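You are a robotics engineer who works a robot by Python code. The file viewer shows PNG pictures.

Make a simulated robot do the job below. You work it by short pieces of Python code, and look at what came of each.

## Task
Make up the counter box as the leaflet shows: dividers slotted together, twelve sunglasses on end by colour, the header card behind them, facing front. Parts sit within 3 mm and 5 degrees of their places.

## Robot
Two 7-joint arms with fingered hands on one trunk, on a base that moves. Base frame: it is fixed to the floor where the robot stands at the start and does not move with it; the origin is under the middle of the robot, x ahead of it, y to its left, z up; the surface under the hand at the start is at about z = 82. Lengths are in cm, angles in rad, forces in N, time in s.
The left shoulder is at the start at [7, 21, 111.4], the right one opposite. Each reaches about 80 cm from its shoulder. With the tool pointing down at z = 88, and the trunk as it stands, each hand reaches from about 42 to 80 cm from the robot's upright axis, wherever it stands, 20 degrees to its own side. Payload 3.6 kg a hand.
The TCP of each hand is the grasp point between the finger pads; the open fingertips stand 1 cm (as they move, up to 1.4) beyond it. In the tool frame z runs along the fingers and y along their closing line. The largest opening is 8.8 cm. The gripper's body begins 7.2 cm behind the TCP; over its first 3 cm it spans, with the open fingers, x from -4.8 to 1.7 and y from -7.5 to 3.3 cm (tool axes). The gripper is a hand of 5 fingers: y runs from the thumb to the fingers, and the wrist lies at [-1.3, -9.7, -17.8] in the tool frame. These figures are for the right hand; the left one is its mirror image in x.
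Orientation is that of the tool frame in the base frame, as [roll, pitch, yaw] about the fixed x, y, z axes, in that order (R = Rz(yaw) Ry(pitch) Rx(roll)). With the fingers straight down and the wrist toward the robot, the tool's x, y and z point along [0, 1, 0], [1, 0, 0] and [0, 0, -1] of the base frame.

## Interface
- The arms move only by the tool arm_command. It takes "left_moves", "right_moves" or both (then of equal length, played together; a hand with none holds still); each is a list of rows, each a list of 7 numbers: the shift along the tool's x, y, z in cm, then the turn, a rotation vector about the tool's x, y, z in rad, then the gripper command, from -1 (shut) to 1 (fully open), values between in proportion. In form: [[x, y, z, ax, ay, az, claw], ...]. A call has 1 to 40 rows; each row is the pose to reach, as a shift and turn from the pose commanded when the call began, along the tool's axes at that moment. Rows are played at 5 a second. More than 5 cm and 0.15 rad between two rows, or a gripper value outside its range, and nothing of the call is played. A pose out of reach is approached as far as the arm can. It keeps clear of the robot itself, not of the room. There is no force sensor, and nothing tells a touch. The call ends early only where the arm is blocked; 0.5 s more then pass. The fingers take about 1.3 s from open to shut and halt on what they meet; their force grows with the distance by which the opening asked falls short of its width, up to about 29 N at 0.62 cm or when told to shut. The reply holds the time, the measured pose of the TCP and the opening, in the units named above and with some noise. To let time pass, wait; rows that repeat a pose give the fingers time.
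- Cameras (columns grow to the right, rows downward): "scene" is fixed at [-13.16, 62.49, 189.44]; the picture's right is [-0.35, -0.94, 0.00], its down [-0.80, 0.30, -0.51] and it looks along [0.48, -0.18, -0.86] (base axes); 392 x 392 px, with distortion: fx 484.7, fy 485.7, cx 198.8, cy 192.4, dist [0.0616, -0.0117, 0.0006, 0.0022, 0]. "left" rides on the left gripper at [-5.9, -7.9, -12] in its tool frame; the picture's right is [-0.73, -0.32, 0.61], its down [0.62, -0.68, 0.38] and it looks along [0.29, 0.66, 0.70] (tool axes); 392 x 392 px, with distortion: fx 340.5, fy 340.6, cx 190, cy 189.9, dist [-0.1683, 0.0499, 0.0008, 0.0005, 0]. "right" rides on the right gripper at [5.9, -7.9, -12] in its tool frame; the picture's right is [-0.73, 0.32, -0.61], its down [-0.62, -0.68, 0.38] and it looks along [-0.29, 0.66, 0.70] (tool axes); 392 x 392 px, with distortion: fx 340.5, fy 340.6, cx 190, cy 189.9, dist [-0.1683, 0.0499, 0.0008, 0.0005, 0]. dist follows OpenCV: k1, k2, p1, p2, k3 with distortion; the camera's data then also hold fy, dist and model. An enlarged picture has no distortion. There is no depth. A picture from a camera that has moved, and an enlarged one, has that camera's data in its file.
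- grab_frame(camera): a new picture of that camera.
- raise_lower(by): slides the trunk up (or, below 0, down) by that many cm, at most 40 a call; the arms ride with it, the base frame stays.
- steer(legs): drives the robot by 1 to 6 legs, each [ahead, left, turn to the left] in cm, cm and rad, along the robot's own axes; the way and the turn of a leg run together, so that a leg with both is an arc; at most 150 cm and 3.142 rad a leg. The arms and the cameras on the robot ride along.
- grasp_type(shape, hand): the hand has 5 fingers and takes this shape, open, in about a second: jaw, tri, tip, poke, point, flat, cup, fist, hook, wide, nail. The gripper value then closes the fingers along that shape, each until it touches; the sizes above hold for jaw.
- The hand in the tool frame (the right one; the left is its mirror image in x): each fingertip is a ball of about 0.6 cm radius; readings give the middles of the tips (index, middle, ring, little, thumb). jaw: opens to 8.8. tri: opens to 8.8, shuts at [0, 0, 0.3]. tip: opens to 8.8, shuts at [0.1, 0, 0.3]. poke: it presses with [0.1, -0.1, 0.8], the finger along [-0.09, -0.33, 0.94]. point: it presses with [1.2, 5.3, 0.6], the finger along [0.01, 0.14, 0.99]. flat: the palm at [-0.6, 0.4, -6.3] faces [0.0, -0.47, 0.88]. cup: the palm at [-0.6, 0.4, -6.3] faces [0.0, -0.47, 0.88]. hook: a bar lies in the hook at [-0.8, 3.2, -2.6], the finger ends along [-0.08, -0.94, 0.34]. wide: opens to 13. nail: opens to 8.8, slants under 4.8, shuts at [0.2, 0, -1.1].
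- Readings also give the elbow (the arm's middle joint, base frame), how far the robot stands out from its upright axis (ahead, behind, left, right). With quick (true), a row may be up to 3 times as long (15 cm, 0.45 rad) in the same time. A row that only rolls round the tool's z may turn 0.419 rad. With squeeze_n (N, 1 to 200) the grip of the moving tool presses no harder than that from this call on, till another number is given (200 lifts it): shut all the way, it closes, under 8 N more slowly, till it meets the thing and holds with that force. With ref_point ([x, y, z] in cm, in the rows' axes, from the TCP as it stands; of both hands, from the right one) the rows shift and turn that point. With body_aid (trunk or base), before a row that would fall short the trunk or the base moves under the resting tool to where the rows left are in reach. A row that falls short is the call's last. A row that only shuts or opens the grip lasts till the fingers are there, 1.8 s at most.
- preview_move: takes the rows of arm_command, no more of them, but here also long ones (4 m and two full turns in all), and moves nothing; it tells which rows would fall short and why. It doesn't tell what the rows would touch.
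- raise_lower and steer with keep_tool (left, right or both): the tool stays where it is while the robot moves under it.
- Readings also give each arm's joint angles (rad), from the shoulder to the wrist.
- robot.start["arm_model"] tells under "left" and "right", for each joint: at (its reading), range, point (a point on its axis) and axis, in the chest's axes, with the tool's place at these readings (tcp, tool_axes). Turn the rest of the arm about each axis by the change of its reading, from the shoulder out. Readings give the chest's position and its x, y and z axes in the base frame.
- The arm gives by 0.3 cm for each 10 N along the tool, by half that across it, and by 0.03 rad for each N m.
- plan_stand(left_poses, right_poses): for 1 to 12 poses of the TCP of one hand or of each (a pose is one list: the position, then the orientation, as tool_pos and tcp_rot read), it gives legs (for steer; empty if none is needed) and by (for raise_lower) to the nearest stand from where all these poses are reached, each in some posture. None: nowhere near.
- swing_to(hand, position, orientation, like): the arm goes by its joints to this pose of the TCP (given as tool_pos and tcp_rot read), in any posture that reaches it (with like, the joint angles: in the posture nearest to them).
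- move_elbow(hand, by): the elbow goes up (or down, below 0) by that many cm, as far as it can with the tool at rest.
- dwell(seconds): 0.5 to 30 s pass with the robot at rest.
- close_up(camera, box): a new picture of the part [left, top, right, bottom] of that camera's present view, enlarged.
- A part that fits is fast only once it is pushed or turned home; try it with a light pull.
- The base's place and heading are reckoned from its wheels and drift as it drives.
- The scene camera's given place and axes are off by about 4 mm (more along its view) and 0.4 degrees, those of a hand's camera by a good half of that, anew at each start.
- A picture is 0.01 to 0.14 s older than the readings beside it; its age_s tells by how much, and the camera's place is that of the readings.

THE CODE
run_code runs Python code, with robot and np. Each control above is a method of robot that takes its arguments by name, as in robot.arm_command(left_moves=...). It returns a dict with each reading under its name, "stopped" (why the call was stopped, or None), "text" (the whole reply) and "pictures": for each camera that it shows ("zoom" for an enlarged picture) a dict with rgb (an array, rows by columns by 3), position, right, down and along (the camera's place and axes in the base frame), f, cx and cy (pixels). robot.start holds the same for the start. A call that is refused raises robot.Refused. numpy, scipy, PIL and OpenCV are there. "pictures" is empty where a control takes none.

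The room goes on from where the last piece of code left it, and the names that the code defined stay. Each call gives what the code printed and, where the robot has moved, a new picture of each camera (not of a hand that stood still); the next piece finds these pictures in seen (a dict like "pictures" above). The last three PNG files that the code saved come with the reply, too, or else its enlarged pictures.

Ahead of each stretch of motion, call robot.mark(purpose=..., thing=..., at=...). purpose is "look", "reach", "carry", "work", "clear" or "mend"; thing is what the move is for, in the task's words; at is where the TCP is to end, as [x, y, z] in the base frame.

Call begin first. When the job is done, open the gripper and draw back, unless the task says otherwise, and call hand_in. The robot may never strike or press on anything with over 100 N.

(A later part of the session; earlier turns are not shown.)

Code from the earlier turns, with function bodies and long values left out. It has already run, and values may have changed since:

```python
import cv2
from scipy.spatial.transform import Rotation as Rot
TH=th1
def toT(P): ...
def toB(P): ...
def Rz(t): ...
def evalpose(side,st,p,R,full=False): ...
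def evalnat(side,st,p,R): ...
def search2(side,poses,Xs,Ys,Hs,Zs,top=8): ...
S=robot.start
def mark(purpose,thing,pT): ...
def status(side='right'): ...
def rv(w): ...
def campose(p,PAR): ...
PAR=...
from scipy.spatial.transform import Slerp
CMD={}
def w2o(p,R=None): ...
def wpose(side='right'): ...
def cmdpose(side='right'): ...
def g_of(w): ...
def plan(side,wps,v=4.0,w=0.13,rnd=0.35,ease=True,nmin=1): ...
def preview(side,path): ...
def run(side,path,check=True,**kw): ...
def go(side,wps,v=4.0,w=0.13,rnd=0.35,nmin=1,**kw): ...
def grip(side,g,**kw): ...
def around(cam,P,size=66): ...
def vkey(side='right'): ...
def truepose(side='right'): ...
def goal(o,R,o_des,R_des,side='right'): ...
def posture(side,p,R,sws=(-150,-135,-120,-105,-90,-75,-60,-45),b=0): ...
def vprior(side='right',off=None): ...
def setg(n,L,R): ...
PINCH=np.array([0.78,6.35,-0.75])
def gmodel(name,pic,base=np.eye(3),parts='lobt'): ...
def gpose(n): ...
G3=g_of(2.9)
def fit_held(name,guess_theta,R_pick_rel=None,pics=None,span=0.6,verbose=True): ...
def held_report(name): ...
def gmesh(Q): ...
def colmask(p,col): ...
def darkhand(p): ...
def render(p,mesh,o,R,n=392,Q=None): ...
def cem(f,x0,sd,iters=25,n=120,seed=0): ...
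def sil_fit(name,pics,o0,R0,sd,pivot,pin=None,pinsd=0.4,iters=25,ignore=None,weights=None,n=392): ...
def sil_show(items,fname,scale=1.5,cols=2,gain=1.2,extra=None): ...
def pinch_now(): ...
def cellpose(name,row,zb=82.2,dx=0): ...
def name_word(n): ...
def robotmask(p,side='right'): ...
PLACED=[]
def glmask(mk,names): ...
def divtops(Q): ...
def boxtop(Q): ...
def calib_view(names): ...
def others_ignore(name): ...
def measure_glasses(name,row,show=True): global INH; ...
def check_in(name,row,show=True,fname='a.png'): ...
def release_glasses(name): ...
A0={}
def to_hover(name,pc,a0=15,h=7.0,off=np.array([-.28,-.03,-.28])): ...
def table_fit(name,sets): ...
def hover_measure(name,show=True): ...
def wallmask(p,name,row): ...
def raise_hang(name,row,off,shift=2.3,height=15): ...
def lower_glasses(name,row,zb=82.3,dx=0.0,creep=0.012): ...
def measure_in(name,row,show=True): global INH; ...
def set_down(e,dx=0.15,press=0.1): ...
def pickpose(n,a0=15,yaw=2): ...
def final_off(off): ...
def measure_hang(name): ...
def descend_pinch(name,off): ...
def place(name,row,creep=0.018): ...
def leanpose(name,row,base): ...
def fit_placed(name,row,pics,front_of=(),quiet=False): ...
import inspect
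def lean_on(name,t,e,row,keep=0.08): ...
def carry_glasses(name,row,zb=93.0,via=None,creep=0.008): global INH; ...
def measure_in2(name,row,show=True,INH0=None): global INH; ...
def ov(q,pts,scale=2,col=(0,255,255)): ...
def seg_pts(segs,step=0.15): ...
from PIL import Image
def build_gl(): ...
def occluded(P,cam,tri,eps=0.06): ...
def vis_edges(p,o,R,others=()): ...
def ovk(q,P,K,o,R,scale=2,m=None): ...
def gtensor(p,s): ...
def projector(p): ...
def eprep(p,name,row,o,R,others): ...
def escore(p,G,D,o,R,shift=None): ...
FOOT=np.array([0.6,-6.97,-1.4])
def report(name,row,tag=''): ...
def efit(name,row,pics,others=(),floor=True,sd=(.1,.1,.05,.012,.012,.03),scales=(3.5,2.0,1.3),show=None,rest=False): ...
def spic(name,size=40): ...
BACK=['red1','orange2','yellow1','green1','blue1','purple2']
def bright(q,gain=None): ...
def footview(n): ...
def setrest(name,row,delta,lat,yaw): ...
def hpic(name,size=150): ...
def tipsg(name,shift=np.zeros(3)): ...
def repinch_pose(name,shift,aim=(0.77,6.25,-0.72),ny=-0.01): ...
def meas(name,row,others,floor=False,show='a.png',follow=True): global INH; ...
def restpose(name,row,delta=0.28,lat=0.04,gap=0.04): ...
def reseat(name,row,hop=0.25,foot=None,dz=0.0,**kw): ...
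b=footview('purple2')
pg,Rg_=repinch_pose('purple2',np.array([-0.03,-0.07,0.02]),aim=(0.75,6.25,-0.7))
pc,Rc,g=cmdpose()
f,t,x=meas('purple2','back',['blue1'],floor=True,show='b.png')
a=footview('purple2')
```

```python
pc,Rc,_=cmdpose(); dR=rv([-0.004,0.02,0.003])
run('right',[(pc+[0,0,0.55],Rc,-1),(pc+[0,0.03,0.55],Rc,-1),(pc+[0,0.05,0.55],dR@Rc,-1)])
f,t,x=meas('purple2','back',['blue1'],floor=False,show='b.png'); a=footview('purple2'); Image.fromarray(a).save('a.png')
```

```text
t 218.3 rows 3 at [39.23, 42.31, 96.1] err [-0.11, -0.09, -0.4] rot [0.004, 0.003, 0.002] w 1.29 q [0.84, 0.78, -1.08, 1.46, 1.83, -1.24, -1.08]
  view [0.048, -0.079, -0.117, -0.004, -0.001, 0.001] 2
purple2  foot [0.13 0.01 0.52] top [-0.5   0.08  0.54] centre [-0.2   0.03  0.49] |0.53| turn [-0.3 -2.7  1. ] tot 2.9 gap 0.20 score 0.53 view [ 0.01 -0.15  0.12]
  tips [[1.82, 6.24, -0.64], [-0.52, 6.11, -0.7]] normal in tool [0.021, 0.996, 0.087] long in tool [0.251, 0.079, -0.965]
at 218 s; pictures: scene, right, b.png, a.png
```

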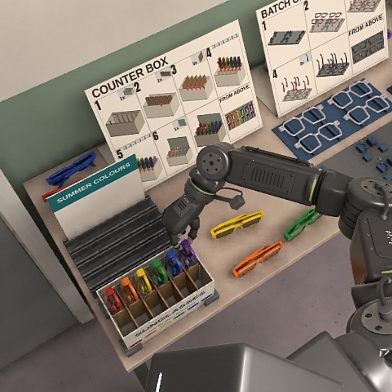

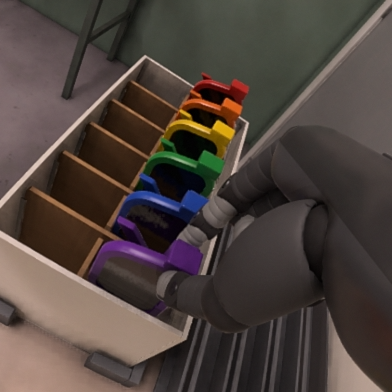

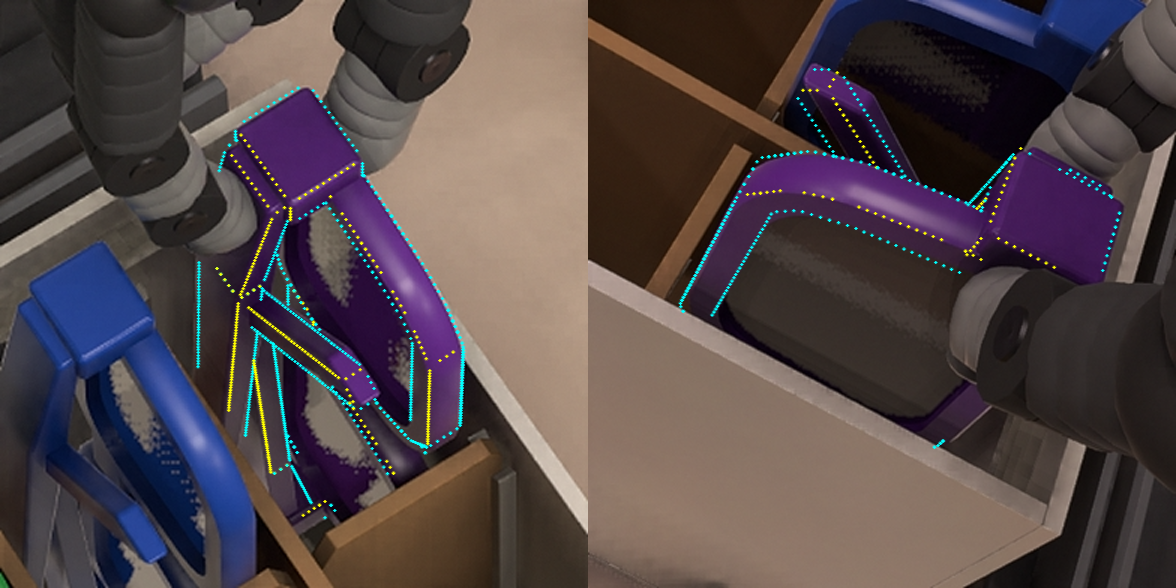

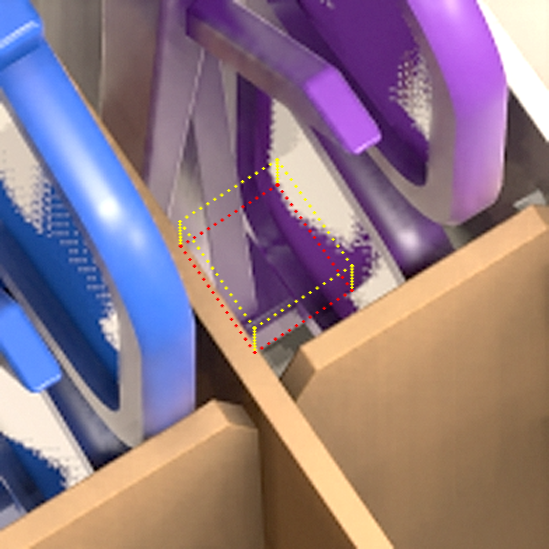

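```python
pc,Rc,_=cmdpose()
run('right',[(pc-[0,0,0.35],Rc,-1),(pc-[0,0,0.57],Rc,-1)])
PLACED.remove('purple2'); pc=release_glasses('purple2')
out,ims=efit('purple2','back',[spic('purple2')],others=['blue1'],show='b.png',sd=(.2,.1,.05,.012,.02,.03)); b=footview('purple2')
Image.fromarray(b).save('a.png')
```

```text
t 219.4 rows 2 at [39.15, 42.25, 95.66] err [-0.19, -0.16, -0.27] rot [0.004, 0.001, 0.002] w 1.29 q [0.83, 0.77, -1.08, 1.44, 1.82, -1.23, -1.1]
t 220.8 rows 1 at [39.15, 42.25, 95.62] err [-0.19, -0.16, -0.31] rot [0.004, 0.003, 0.002] w 2.11 q [0.83, 0.77, -1.08, 1.44, 1.82, -1.23, -1.1]
purple2  foot [ 0.26 -0.04  0.01] top [-0.73  0.12  0.02] centre [-0.27  0.03 -0.06] |0.28| turn [-0.7 -4.2  0.8] tot 4.4 gap 0.05 score 0.54
at 221 s; pictures: scene, right, b.png, a.png
```

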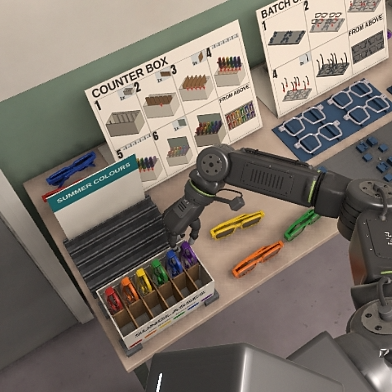

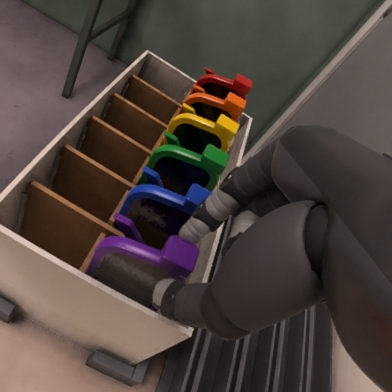

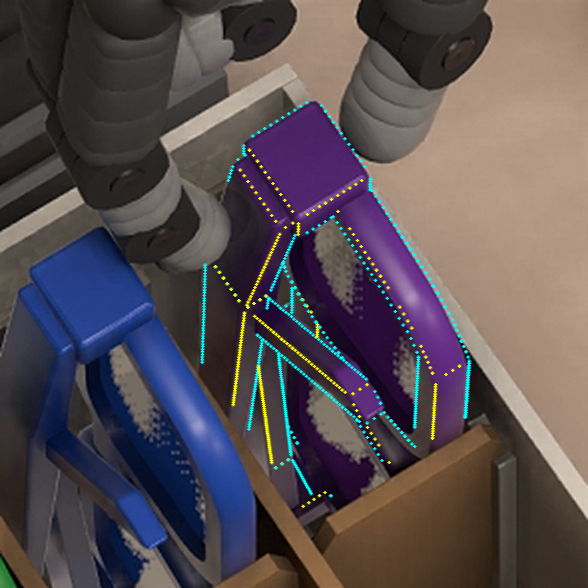

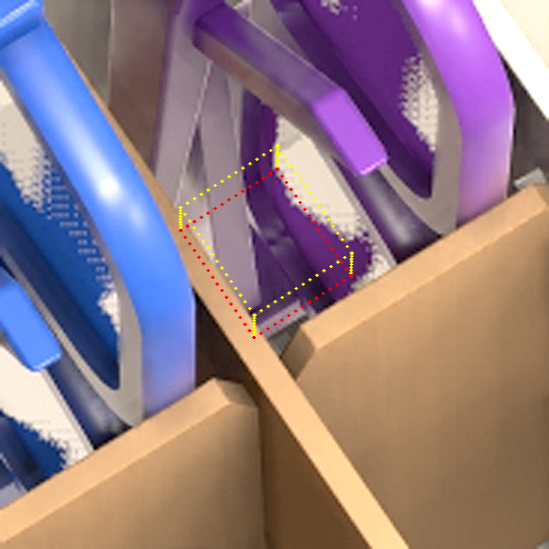

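```python
PAR[vkey()]=vprior(); calib_view(PLACED)
pt,Rt=truepose(); tips=np.array(S['right_fingertips'])[[0,4]]
qs=around('scene',pt+[0,0,1.5],44); qr=around('right',pt+[0,0,1.0],200)
def cone(tip,sl,sx,r0=0.6,r1=0.72,L=2.0):
    d=np.array([np.sin(sx),np.sin(sl),-np.cos(sl)]); d/=np.linalg.norm(d); return [(tip+d*s,r0+(r1-r0)*s/L) for s in np.linspace(0,L,4)]
def circ(q,C):
    cam=campose(q,PAR)[0]; out=[]
    for c,r in C:
        c=pt+Rt@c; v=c-cam; v/=np.linalg.norm(v); a=np.cross(v,[0,0,1.]); a/=np.linalg.norm(a); b=np.cross(v,a); th=np.linspace(0,2*np.pi,30)[:,None]; out.append(c+r*(a*np.cos(th)+b*np.sin(th)))
    return out
C=cone(tips[0],np.radians(20),0)+cone(tips[1],np.radians(-25),0)
Image.fromarray(np.hstack([ov(q,circ(q,C)) for q in (qs,qr)])).save('a.png')
```

```text
view [0.158, -0.149, -0.091, -0.003, -0.002, -0.0] 2
at 221 s; pictures: a.png
```

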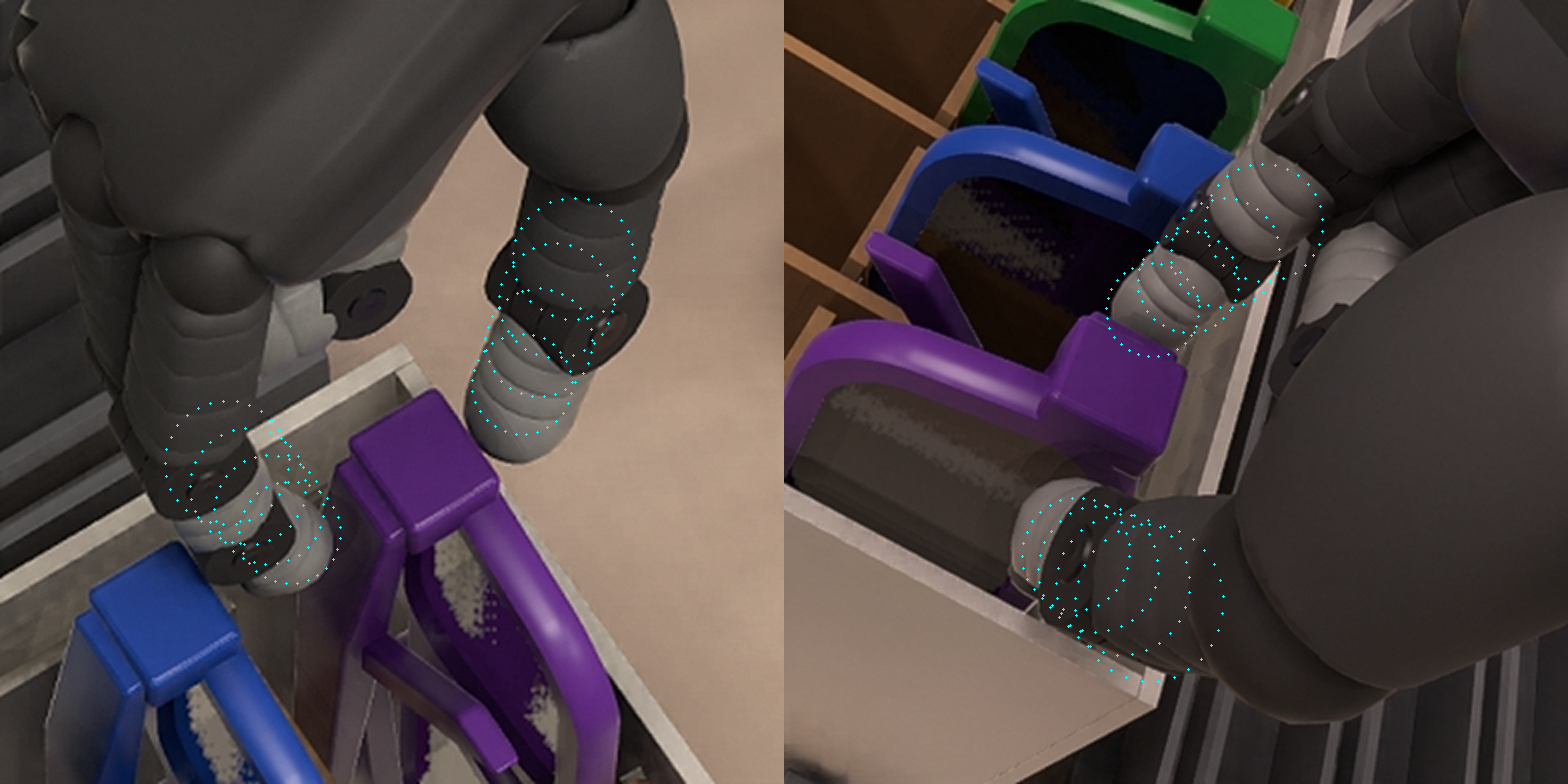

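```python
def pinch_target(name,aim=(0.66,6.33,-0.72),lx=0.09,nz=0.10,nx=0.0):
    """true tool pose for a pinch on a standing pair"""
    o,R=gpose(name); n=np.array([nx,np.sqrt(1-nx*nx-nz*nz),nz]); l=np.array([lx,0,-1.0]); l-=n*(l@n); l/=np.linalg.norm(l)
    Rin=np.c_[n,l,np.cross(n,l)]; Rt=R@Rin.T; mid=np.array([0,0,0.24])
    return o+R@np.array(aim)-Rt@mid,Rt
efit('yellow1','back',[spic('yellow1')],others=['orange2'],rest=True)
pT,RT=pinch_target('yellow1'); off=np.array([-0.15,-0.08,-0.35]); pg=pT-off; pc,Rc,g=cmdpose()
mark('mend','yellow sunglasses',pg); sl=Slerp([0,1],Rot.from_matrix([Rc,RT]))
go('right',[(pc+[0,0,2.0],None,None),(pc+(pg-pc)*0.25+[0,0,2.9],sl(0.3).as_matrix(),None),(pg+[0,-1.0,2.8],RT,None),(pg+[0,0,1.75],None,None)],v=[1.2,2,2.5,1.2],w=0.1,rnd=0.3)
PAR[vkey()]=vprior(); calib_view(PLACED)
out,ims=efit('yellow1','back',[spic('yellow1'),hpic('yellow1')],others=['orange2','green1'],show='a.png',rest=True); tipsg('yellow1')
```

```text
yellow1  foot [0.1  0.21 0.  ] top [-0.77  0.27  0.02] centre [-0.31  0.3  -0.05] |0.44| turn [-0.3 -3.8 -4.1] tot 5.6 gap -0.07 score 0.59
t 223.0 rows 9 at [-17.85, 71.13, -91.78] err [-56.77, 17.99, -189.64] rot [0.461, 3.096, 0.153] w 2.11 q [0.84, 0.68, -1.16, 1.7, 1.52, -0.97, -0.74]
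clock: 223.0
left_tool_pos: [2.78, 107.18, 138.92]
left_tcp_rot: [-3.139, 0.003, 1.795]
left_width: 8.78
left_shape: jaw
left_fingertips: [[-0.5, 4.89, 0.13], [0.88, 4.97, 0.3], [2.36, 5.02, -0.03], [3.61, 4.79, -1.57], [-0.01, -5.01, 0.17]]
left_joint angles: [0.897, 2.0, -0.297, 1.909, 1.96, -1.417, 0.192]
left_elbow: [-32.29, 103.41, 142.0]
right_tool_pos: [25.32, 60.58, 97.73]
right_tcp_rot: [3.041, -0.024, -2.995]
right_width: 2.11
right_shape: tip
right_fingertips: [[0.17, 1.64, 0.35], [-0.7, -0.22, -4.05], [-2.09, -0.65, -4.71], [-3.02, -0.82, -5.2], [-0.08, -1.76, 0.23]]
right_joint an
Traceback (most recent call last):
  File "code129", line 9, in <module>
    go('right',[(pc+[0,0,2.0],None,None),(pc+(pg-pc)*0.25+[0,0,2.9],sl(0.3).as_matrix(),None),(pg+[0,-1.0,2.8],RT,None),(pg+[0,0,1.75],None,None)],v=[1.2,2,2.5,1.2],w=0.1,rnd=0.3)
    ~~^^^^^^^^^^^^^^^^^^^^^^^^^^^^^^^^^^^^^^^^^^^^^^^^^^^^^^^^^^^^^^^^^^^^^^^^^^^^^^^^^^^^^^^^^^^^^^^^^^^^^^^^^^^^^^^^^^^^^^^^^^^^^^^^^^^^^^^^^^^^^^^^^^^^^^^^^^^^^^^^^^^^^^^^^^^^^
RuntimeError: stopped
at 223 s; pictures: scene, right, 1117_zoom.png
```

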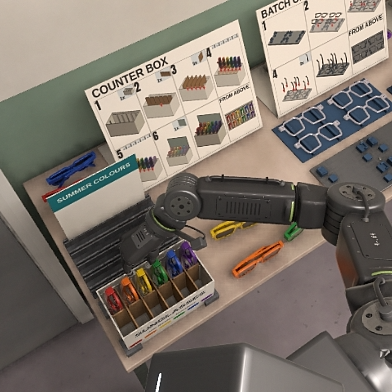

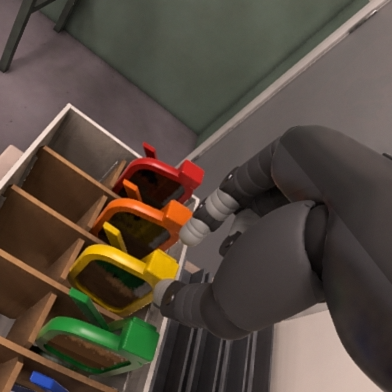

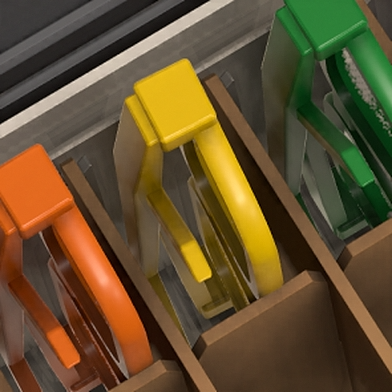

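```python
print(S['stopped']); print(S['text'][-600:])
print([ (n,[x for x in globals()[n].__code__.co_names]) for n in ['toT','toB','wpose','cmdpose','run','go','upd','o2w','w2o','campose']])
print(TH,np.degrees(TH)); print(CMD)
```

```text
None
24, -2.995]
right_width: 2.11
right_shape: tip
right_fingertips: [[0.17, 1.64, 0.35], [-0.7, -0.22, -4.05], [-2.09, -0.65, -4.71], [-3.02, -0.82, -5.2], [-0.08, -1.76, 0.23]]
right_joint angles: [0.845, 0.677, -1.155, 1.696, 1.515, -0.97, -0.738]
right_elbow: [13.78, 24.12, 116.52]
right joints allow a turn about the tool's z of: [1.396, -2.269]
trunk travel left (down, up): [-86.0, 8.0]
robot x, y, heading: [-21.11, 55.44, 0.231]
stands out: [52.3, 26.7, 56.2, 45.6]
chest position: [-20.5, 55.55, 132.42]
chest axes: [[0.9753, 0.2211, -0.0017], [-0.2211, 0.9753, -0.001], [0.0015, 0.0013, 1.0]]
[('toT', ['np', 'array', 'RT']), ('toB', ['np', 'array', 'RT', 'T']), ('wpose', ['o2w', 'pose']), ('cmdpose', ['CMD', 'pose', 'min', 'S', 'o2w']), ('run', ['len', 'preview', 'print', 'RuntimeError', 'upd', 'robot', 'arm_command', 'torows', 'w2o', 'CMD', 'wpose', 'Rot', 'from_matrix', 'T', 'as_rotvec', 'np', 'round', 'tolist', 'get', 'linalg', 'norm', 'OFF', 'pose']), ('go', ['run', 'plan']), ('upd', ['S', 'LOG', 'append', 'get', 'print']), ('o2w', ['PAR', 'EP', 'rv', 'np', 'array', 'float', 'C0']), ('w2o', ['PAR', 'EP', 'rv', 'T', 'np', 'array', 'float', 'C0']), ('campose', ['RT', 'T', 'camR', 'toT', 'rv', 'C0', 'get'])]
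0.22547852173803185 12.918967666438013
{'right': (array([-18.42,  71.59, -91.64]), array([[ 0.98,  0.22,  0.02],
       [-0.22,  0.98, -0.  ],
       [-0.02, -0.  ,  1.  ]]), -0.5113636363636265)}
at 223 s; pictures: none, as the robot has not moved
```

```python
R_pin=RT.copy(); RT=Rz(-TH)
if abs(toT([25.32,60.58,97.73])[0]-38.22)>0.1: RT=Rz(TH)
print(toT([25.32,60.58,97.73]),toB(toT([25.32,60.58,97.73])))
gl=CMD['right'][2]; w_=w2o(pg+np.array([0,0,1.75]),R_pin); CMD['right']=(w_[0],w_[1],gl)
print(cmdpose()[0],wpose()[0]-cmdpose()[0],Rot.from_matrix(wpose()[1]@cmdpose()[1].T).as_rotvec(),gl,g_of(2.15)); status()
PAR[vkey()]=vprior(); calib_view(PLACED)
out,ims=efit('yellow1','back',[spic('yellow1'),hpic('yellow1')],others=['orange2','green1'],show='a.png',rest=True); tipsg('yellow1')
```

```text
[38.22 53.39 97.73] [25.32 60.58 97.73]
[38.92 53.15 97.86] [-0.09 -0.12 -0.27] [ 0.  0. -0.] -0.5113636363636265 -0.5113636363636365
t 223.0 right T [38.22 53.39 97.73] y [0.081, 0.992, 0.1] z [-0.016, 0.102, -0.995] w 2.11 q [ 0.84  0.68 -1.16  1.7   1.51 -0.97 -0.74] E [ 19.  20. 117.] stand [ -8.18  58.76   0.01 132.42]
  view [-0.059, -0.174, -0.017, -0.0, 0.001, -0.001] 3
yellow1  foot [0.24 0.21 0.  ] top [-0.78  0.23  0.01] centre [-0.25  0.3  -0.06] |0.39| turn [-0.1 -4.4 -4.8] tot 6.5 gap -0.03 score 0.59 view [-0.06 -0.1   0.07]
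  tips [[2.16, 8.27, -0.84], [-1.24, 8.03, -0.58]] normal in tool [-0.01, 0.995, 0.098] long in tool [0.102, 0.098, -0.99]
at 223 s; pictures: a.png
```

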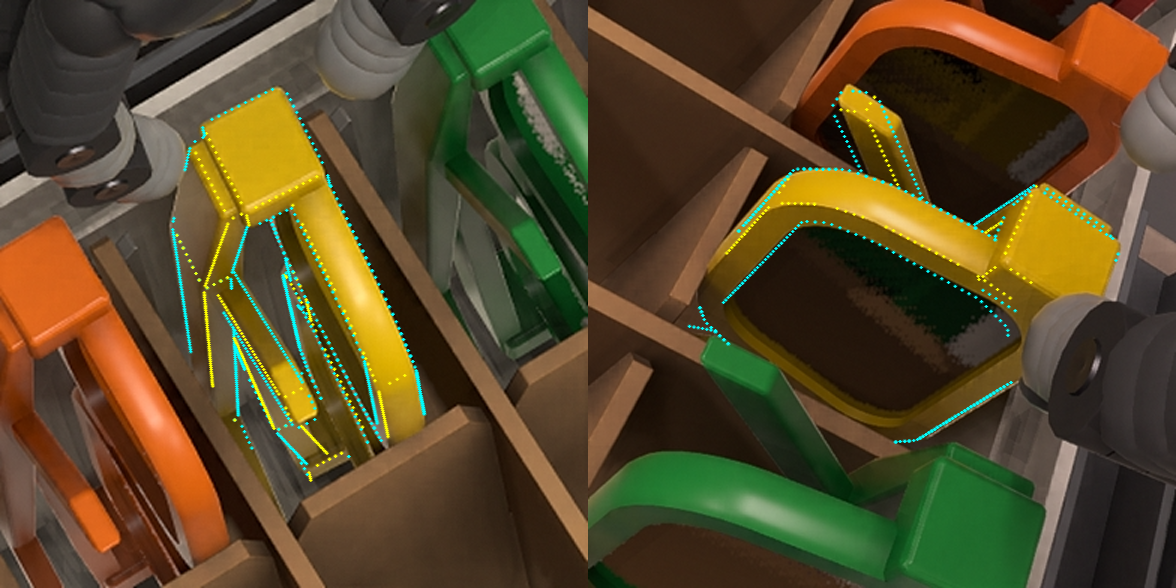

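```python
pc,Rc,g=cmdpose(); pg=pc+[0.03,0.07,-1.75]; mark('mend','yellow sunglasses',pg)
run('right',[(pc+[0.02,0.07,-0.7],Rc,g),(pc+[0.03,0.07,-1.35],Rc,g),(pg,Rc,g)])
PAR[vkey()]=vprior(); calib_view(PLACED)
out,ims=efit('yellow1','back',[spic('yellow1'),hpic('yellow1')],others=['orange2','green1'],show='a.png',rest=True); tipsg('yellow1')
```

```text
t 223.9 rows 3 at [38.91, 53.07, 95.79] err [-0.04, -0.15, -0.31] rot [0.005, 0.0, -0.002] w 2.11 q [0.82, 0.66, -1.16, 1.66, 1.51, -0.95, -0.78]
  view [0.03, -0.056, 0.009, 0.0, -0.0, -0.001] 3
yellow1  foot [0.2  0.21 0.  ] top [-0.76  0.24  0.01] centre [-0.25  0.3  -0.06] |0.40| turn [-0.2 -4.2 -4.8] tot 6.4 gap -0.03 score 0.61 view [-0.08 -0.08  0.  ]
  tips [[2.36, 6.57, -0.87], [-1.03, 6.32, -0.61]] normal in tool [-0.008, 0.995, 0.1] long in tool [0.097, 0.1, -0.99]
at 224 s; pictures: scene, right, a.png
```

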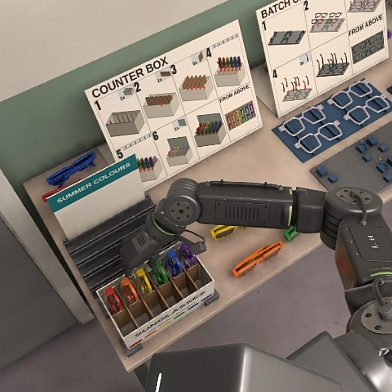

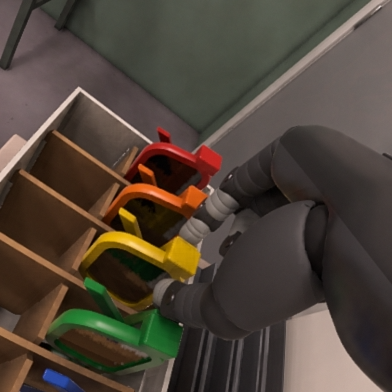

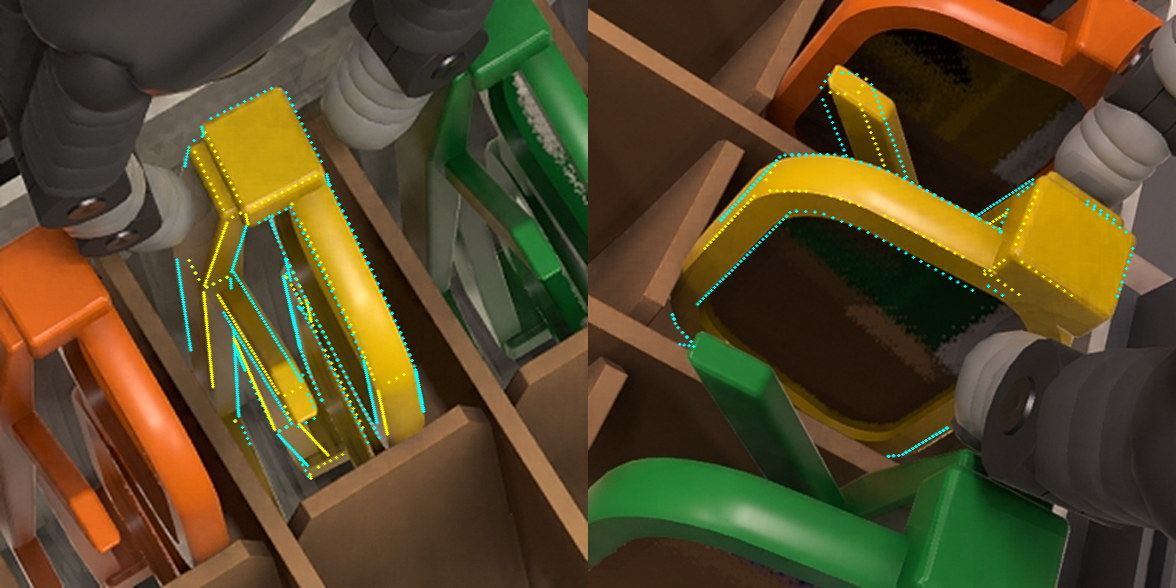

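```python
pc,Rc,g=cmdpose(); run('right',[(pc-[0,0.03,0.16],Rc,g),(pc-[0,0.03,0.16],Rc,-1)],squeeze_n=9)
f,t,x=meas('yellow1','back',['orange2','green1'],floor=True,follow=False,show='b.png')
def hang_to(name,row,lift=0.55,first=True,foot=None,delta=0.16,lat=0.0,gap=0.2,h=0.5):
    """bring the held pair to its set-down attitude, its foot h over the floor"""
    o,R=gpose(name); od,Rd=cellpose(name,row)
    if foot is not None:
        f=o+R@FOOT-od-Rd@FOOT; d=np.array(foot)-f[:2]; dR=rv([d[1]/13.3,-d[0]/13.3,0]); pin=o+R@PINCH; o=pin+dR@(o-pin); R=dR@R
    od,Rd=restpose(name,row,delta=delta,lat=lat,gap=gap); pg,Rg_=goal(o,R,od+[0,0,h],Rd); pc,Rc,_=cmdpose()
    print('  move',(pg-pc).round(2),Rot.from_matrix(Rg_@Rc.T).as_rotvec().round(3)); sl=Slerp([0,1],Rot.from_matrix([Rc,Rg_]))
    rows=[(pc+[0.05,0,lift],Rc,-1),(np.r_[(pc+0.25*(pg-pc))[:2],pg[2]],sl(0.25).as_matrix(),-1)] if first else []
    run('right',rows+[(pg,Rg_,-1)])
hang_to('yellow1','back')
f,t,x=meas('yellow1','back',['orange2','green1'],floor=False,show='b.png'); Image.fromarray(footview('yellow1')).save('a.png')
```

```text
t 225.1 rows 2 at [38.85, 52.99, 95.62] err [-0.1, -0.2, -0.32] rot [0.005, 0.0, -0.002] w 1.46 q [0.82, 0.66, -1.16, 1.66, 1.51, -0.95, -0.78]
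  view [-0.019, -0.165, -0.03, -0.001, 0.0, -0.0] 3
yellow1  foot [ 0.06 -0.29  0.01] top [-0.78 -0.08  0.02] centre [-0.34 -0.12 -0.05] |0.36| turn [-1.  -3.7 -4.2] tot 5.7 gap -0.08 score 0.55 view [-0.02 -0.05 -0.07]
  tips [[1.94, 6.39, -0.84], [-0.4, 6.2, -0.77]] normal in tool [-0.0, 0.994, 0.113] long in tool [0.089, 0.113, -0.99]
  move [0.35 0.08 0.5 ] [0.01 0.02 0.07]
t 226.3 rows 3 at [39.28, 53.21, 96.06] err [-0.01, -0.06, -0.38] rot [0.005, -0.006, -0.006] w 1.29 q [0.85, 0.64, -1.17, 1.6, 1.6, -0.99, -0.89]
  view [-0.034, -0.055, -0.156, -0.001, 0.0, -0.0] 3
yellow1  foot [0.28 0.5  0.42] top [-0.43  0.21  0.43] centre [-0.09  0.35  0.39] |0.53| turn [ 1.3 -3.   0.1] tot 3.3 gap 0.29 score 0.56 view [-0.05 -0.08  0.04]
  tips [[1.85, 6.3, -0.78], [-0.51, 6.21, -0.74]] normal in tool [0.004, 0.996, 0.092] long in tool [0.094, 0.091, -0.991]
at 226 s; pictures: scene, right, b.png, a.png
```

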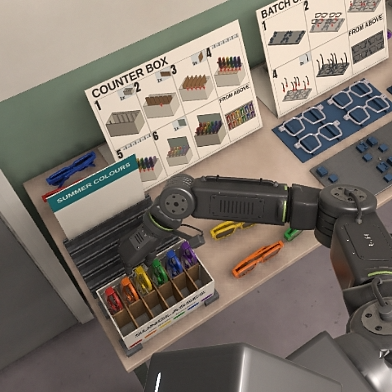

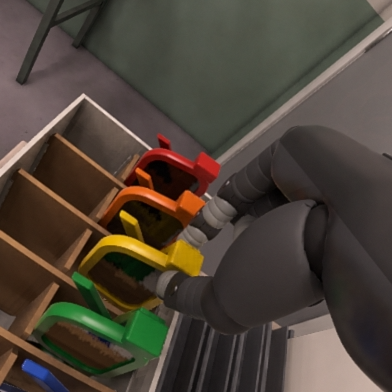

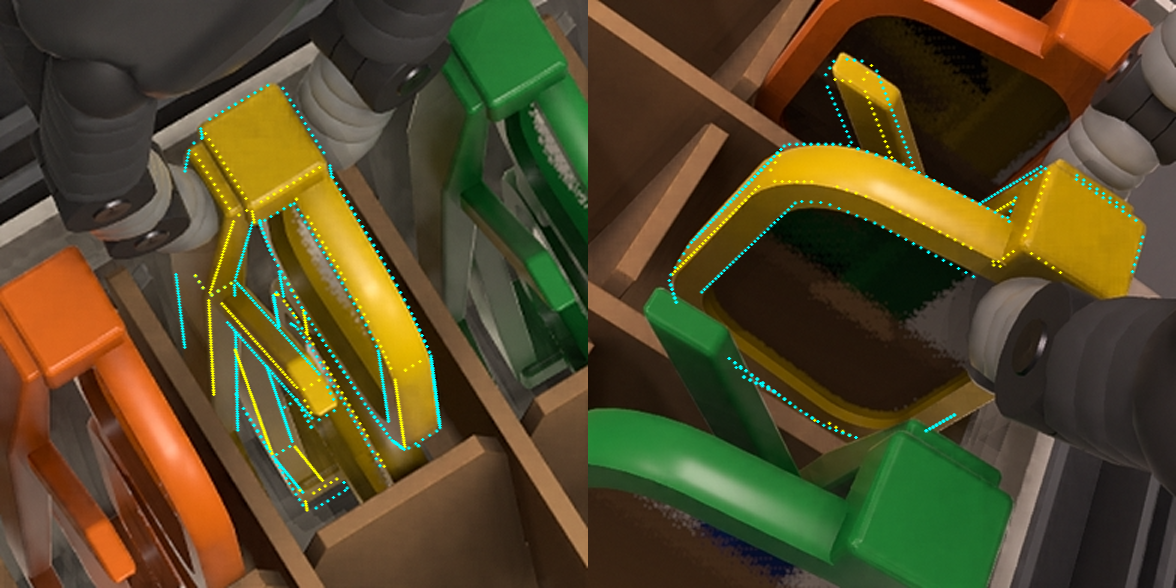

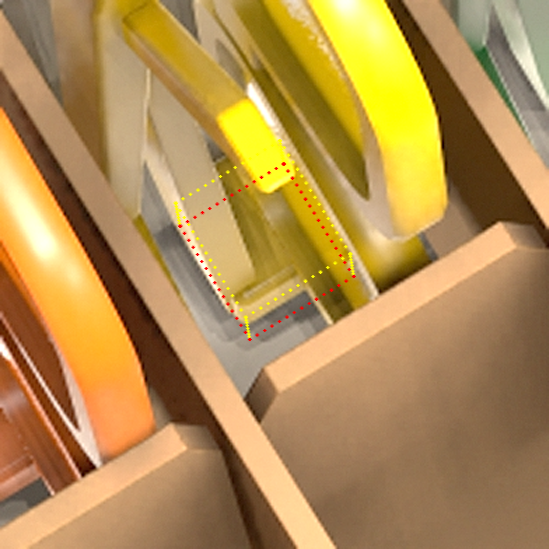

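```python
hang_to('yellow1','back',first=False,foot=(0.38,0.48),lat=0.02,h=0.42)
f,t,x=meas('yellow1','back',['orange2','green1'],floor=False,show='b.png'); Image.fromarray(footview('yellow1')).save('a.png')
```

```text
move [ 0.   -0.19  0.  ] [-0.02  0.02 -0.  ]
t 226.9 rows 1 at [39.21, 52.99, 96.22] err [-0.09, -0.09, -0.22] rot [-0.002, -0.005, -0.003] w 1.29 q [0.86, 0.64, -1.18, 1.6, 1.6, -1.02, -0.87]
  view [0.012, -0.023, -0.071, -0.0, 0.0, -0.001] 3
yellow1  foot [ 0.29 -0.05  0.41] top [-0.42 -0.01  0.43] centre [-0.09 -0.05  0.37] |0.38| turn [-0.2 -3.   1. ] tot 3.2 gap 0.30 score 0.59 view [-0.11 -0.09 -0.03]
  tips [[1.88, 6.36, -0.73], [-0.48, 6.27, -0.73]] normal in tool [0.022, 0.995, 0.095] long in tool [0.111, 0.092, -0.99]
at 227 s; pictures: scene, b.png, a.png
```

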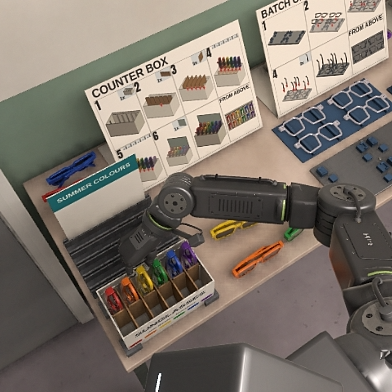

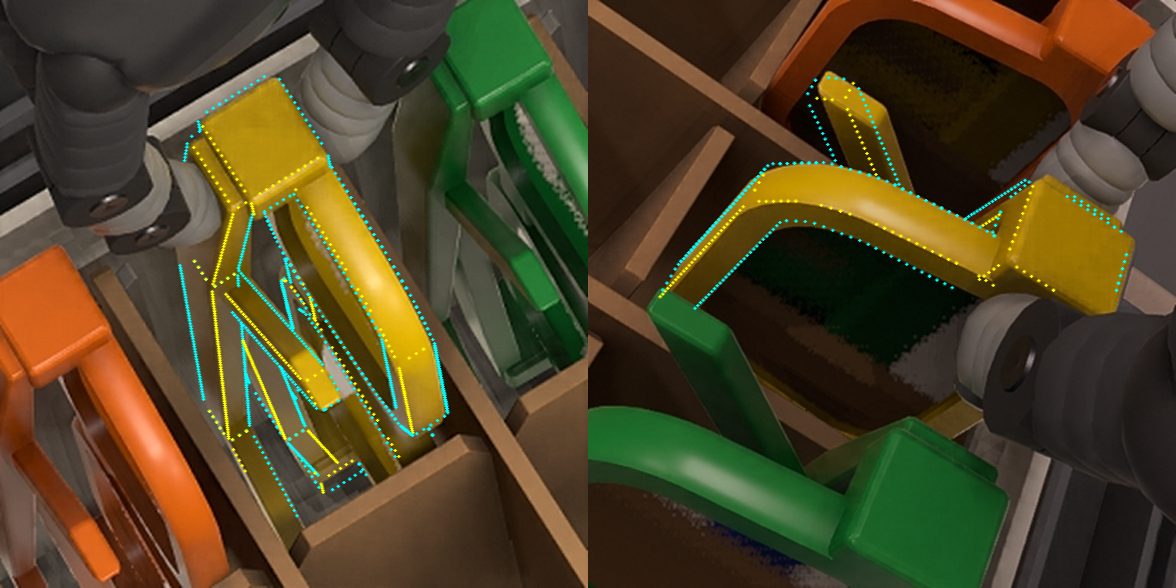

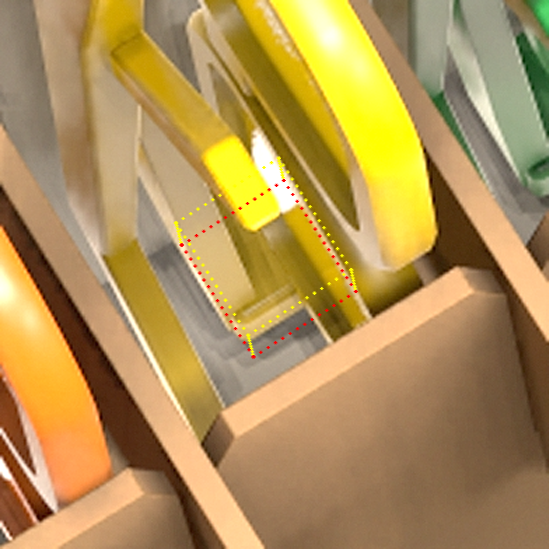

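```python
pc,Rc,_=cmdpose(); dR=rv([0.002,0.013,-0.008]); p1=pc+[-0.06,0.02,0]
run('right',[(p1,dR@Rc,-1),(p1-[0,0,0.3],dR@Rc,-1),(p1-[0,0,0.55],dR@Rc,-1)])
f,t,x=meas('yellow1','back',['orange2','green1'],floor=True,show='b.png'); Image.fromarray(footview('yellow1')).save('a.png')
```

```text
t 227.7 rows 3 at [39.29, 52.98, 95.63] err [0.05, -0.13, -0.26] rot [0.006, 0.0, -0.001] w 1.29 q [0.86, 0.62, -1.18, 1.57, 1.61, -1.01, -0.88]
  view [0.143, -0.038, 0.093, 0.001, -0.001, -0.002] 3
yellow1  foot [0.13 0.08 0.  ] top [-0.43  0.01  0.02] centre [-0.16  0.04 -0.02] |0.17| turn [ 0.3 -2.4 -0.1] tot 2.4 gap 0.21 score 0.60 view [-0.07 -0.07 -0.01]
  tips [[1.93, 6.42, -0.67], [-0.43, 6.33, -0.65]] normal in tool [0.011, 0.996, 0.093] long in tool [0.114, 0.091, -0.989]
at 228 s; pictures: scene, right, b.png, a.png
```

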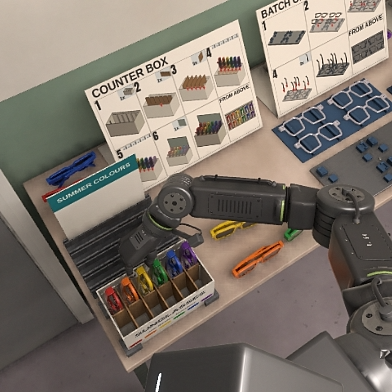

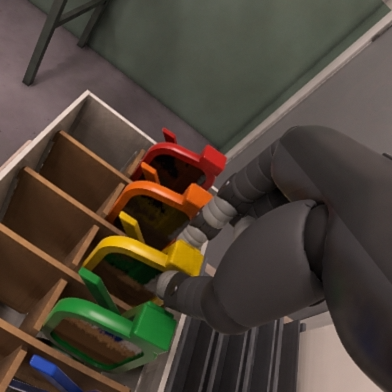

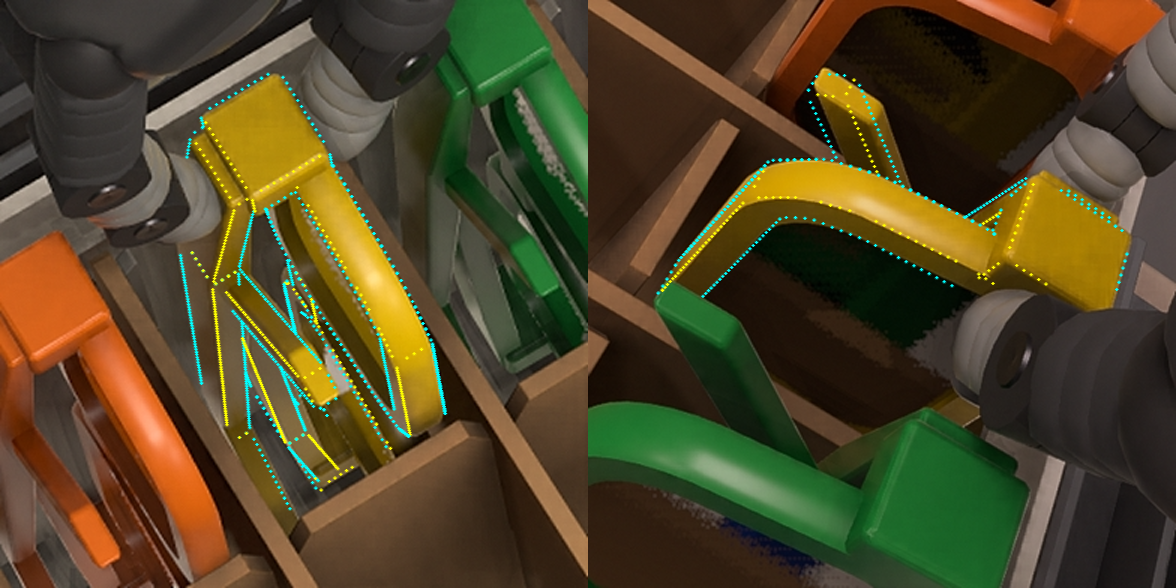

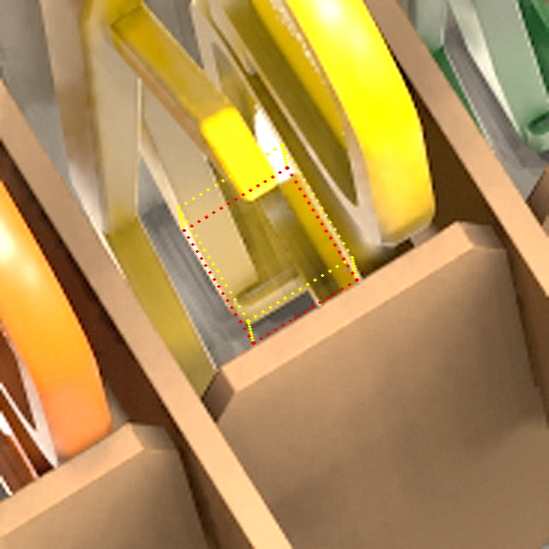

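```python
PLACED.remove('yellow1'); pc=release_glasses('yellow1')
out,ims=efit('yellow1','back',[spic('yellow1')],others=['orange2'],sd=(.2,.1,.05,.012,.02,.03),rest=True); b=footview('yellow1')
efit('orange2','back',[spic('orange2')],others=['red1'],rest=True); efit('green1','back',[spic('green1')],others=['yellow1'],rest=True)
Image.fromarray(np.hstack([cv2.resize(ims[0],b.shape[:2][::-1]),b])).save('a.png')
for n in ['orange1','yellow2','green2']:
    for a0 in (15,10,5):
        p_,R_=pickpose(n,a0); print(n,a0,p_.round(1),'cam',(p_+R_@[5.9,-7.9,-12]).round(1),'wrist',(p_+R_@[-1.3,-9.7,-17.8]).round(1))
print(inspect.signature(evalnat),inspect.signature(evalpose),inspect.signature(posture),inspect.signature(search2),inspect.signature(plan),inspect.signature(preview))
```

```text
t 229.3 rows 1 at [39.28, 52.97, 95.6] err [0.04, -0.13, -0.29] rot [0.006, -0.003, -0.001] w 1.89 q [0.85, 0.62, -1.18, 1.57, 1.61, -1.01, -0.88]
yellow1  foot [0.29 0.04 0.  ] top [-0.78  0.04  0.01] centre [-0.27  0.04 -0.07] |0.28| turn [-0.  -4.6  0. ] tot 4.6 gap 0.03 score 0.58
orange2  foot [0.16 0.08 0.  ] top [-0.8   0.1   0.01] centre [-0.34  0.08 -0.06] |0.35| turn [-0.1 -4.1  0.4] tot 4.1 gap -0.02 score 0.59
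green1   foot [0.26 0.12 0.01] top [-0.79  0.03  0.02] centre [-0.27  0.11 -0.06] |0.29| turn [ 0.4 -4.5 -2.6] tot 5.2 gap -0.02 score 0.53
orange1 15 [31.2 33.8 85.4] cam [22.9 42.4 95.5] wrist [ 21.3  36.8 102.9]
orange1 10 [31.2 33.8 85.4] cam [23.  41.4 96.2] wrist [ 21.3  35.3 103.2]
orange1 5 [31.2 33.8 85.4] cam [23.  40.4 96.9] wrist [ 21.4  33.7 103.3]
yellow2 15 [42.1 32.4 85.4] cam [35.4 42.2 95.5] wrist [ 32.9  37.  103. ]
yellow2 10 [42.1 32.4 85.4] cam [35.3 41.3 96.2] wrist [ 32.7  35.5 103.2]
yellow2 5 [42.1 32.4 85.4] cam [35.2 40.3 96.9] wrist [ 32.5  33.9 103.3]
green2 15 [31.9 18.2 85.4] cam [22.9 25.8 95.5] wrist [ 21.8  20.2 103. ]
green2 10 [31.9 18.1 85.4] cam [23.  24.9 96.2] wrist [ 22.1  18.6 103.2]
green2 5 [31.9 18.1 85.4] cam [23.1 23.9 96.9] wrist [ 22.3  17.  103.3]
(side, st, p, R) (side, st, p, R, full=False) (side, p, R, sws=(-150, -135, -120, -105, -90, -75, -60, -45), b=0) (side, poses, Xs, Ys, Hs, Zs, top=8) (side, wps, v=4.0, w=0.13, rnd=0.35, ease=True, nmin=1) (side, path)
at 229 s; pictures: scene, right, a.png
```

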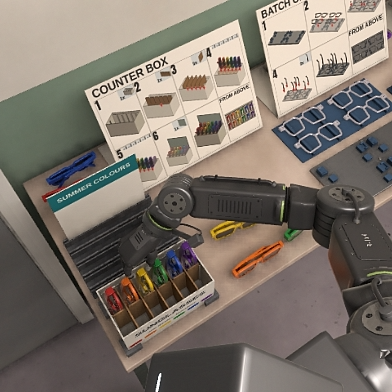

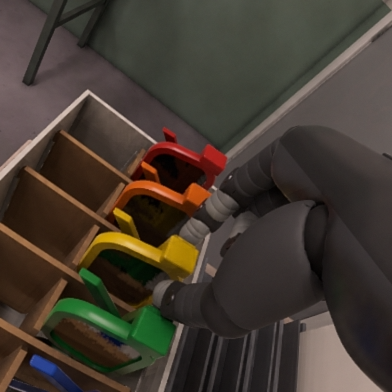

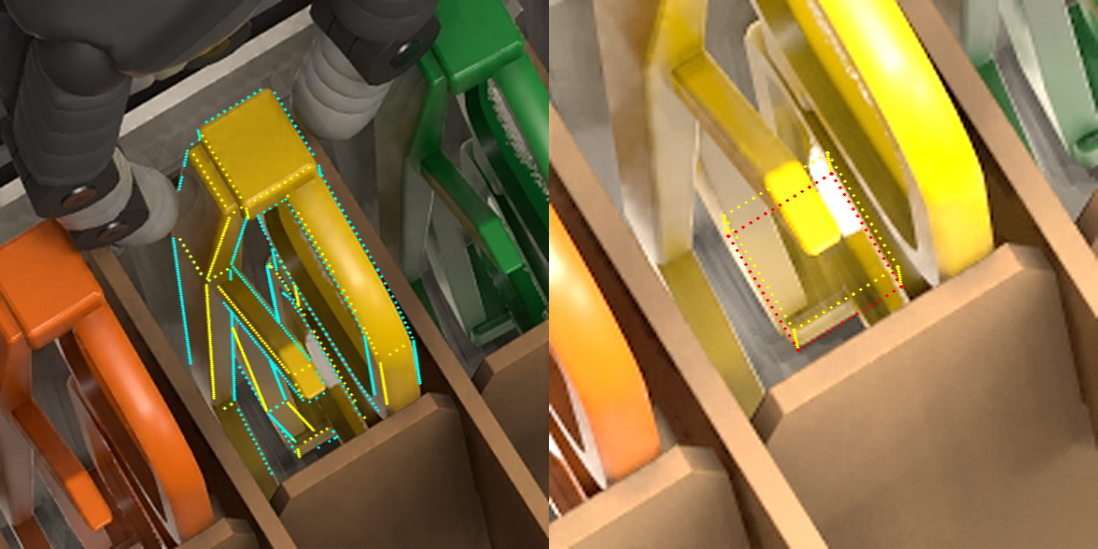

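```python
def hover_path(name,pc,a0=15,h=7.0,off=np.array([-.28,-.03,-.28]),up=(0,0,3.8)):
    A0[name]=a0; p,R=pickpose(name,a0); pcmd=p-off
    _,Rc,g=cmdpose(); ph=pcmd-R[:,2]*h; sl=Slerp([0,1],Rot.from_matrix([Rc,R]))
    f=np.clip((pc[1]-38.5)/(pc[1]-ph[1]),0.3,0.9); mid=pc+f*(ph-pc); mid[2]=99.5
    path=plan('right',[(pc+np.array(up),None,None),(mid,sl(min(0.9,f+0.1)).as_matrix(),None),(ph,R,None)],v=[2.0,4,3.5],w=0.145)
    return [(a,b,g if i<3 else G3) for i,(a,b,_) in enumerate(path)],pcmd,R
path,pcmd,R_=hover_path('orange1',cmdpose()[0],up=(0,0.1,3.8))
print(preview('right',path+[(pcmd,R_,G3)]))
print(np.array([p[0] for p in path]).round(1))
```

```text
every row is in reach
[[39.2 53.1 96.5]
 [39.2 53.2 98.3]
 [39.  52.7 99.5]
 [38.4 51.4 99.7]
 [37.8 49.9 99.7]
 [37.1 48.5 99.6]
 [36.5 47.1 99.6]
 [35.8 45.6 99.6]
 [35.2 44.2 99.6]
 [34.5 42.8 99.6]
 [33.9 41.3 99.5]
 [33.2 39.9 99.5]
 [32.6 38.5 98.9]
 [32.1 37.2 96.3]
 [31.5 36.1 93.5]
 [31.4 35.7 92.5]]
at 229 s; pictures: scene
```

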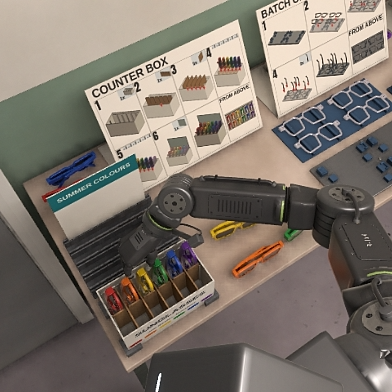

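```python
mark('reach','orange sunglasses',pcmd); run('right',path)
off=hover_measure('orange1')
IM=[]
for i,n in enumerate(BACK):
    out,ims=efit(n,'back',[spic(n)],others=BACK[max(0,i-1):i],rest=True); IM+=ims
Image.fromarray(np.vstack([np.hstack(IM[:3]),np.hstack(IM[3:])])).save('a.png')
```

```text
t 233.0 rows 16 at [31.29, 35.72, 92.1] err [-0.07, 0.03, -0.38] rot [0.003, -0.004, -0.002] w 2.49 q [0.64, 1.02, -1.44, 2.24, 0.06, -1.4, 1.3]
  off [-0.1   0.1  -0.35]
red1     foot [0.15 0.1  0.  ] top [-0.8   0.14  0.01] centre [-0.35  0.11 -0.06] |0.37| turn [-0.1 -4.1  0.8] tot 4.2 gap -0.02 score 0.57
orange2  foot [0.17 0.08 0.  ] top [-0.79  0.1   0.01] centre [-0.34  0.08 -0.06] |0.35| turn [-0.1 -4.1  0.4] tot 4.1 gap -0.02 score 0.59
yellow1  foot [0.31 0.02 0.  ] top [-0.79  0.05  0.01] centre [-0.26  0.03 -0.07] |0.27| turn [-0.1 -4.7  0.2] tot 4.7 gap 0.03 score 0.58
green1   foot [0.22 0.18 0.  ] top [-0.8   0.18  0.01] centre [-0.29  0.22 -0.06] |0.37| turn [ 0.  -4.4 -2.6] tot 5.1 gap -0.04 score 0.54
blue1    foot [ 0.11 -0.02  0.01] top [-0.71  0.1   0.02] centre [-0.31  0.05 -0.05] |0.32| turn [-0.5 -3.5 -0.5] tot 3.6 gap 0.02 score 0.51
purple2  foot [ 0.23 -0.03  0.01] top [-0.72  0.13  0.02] centre [-0.27  0.04 -0.06] |0.28| turn [-0.6 -4.1  0.8] tot 4.2 gap 0.05 score 0.54
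at 233 s; pictures: scene, right, b.png, a.png
```

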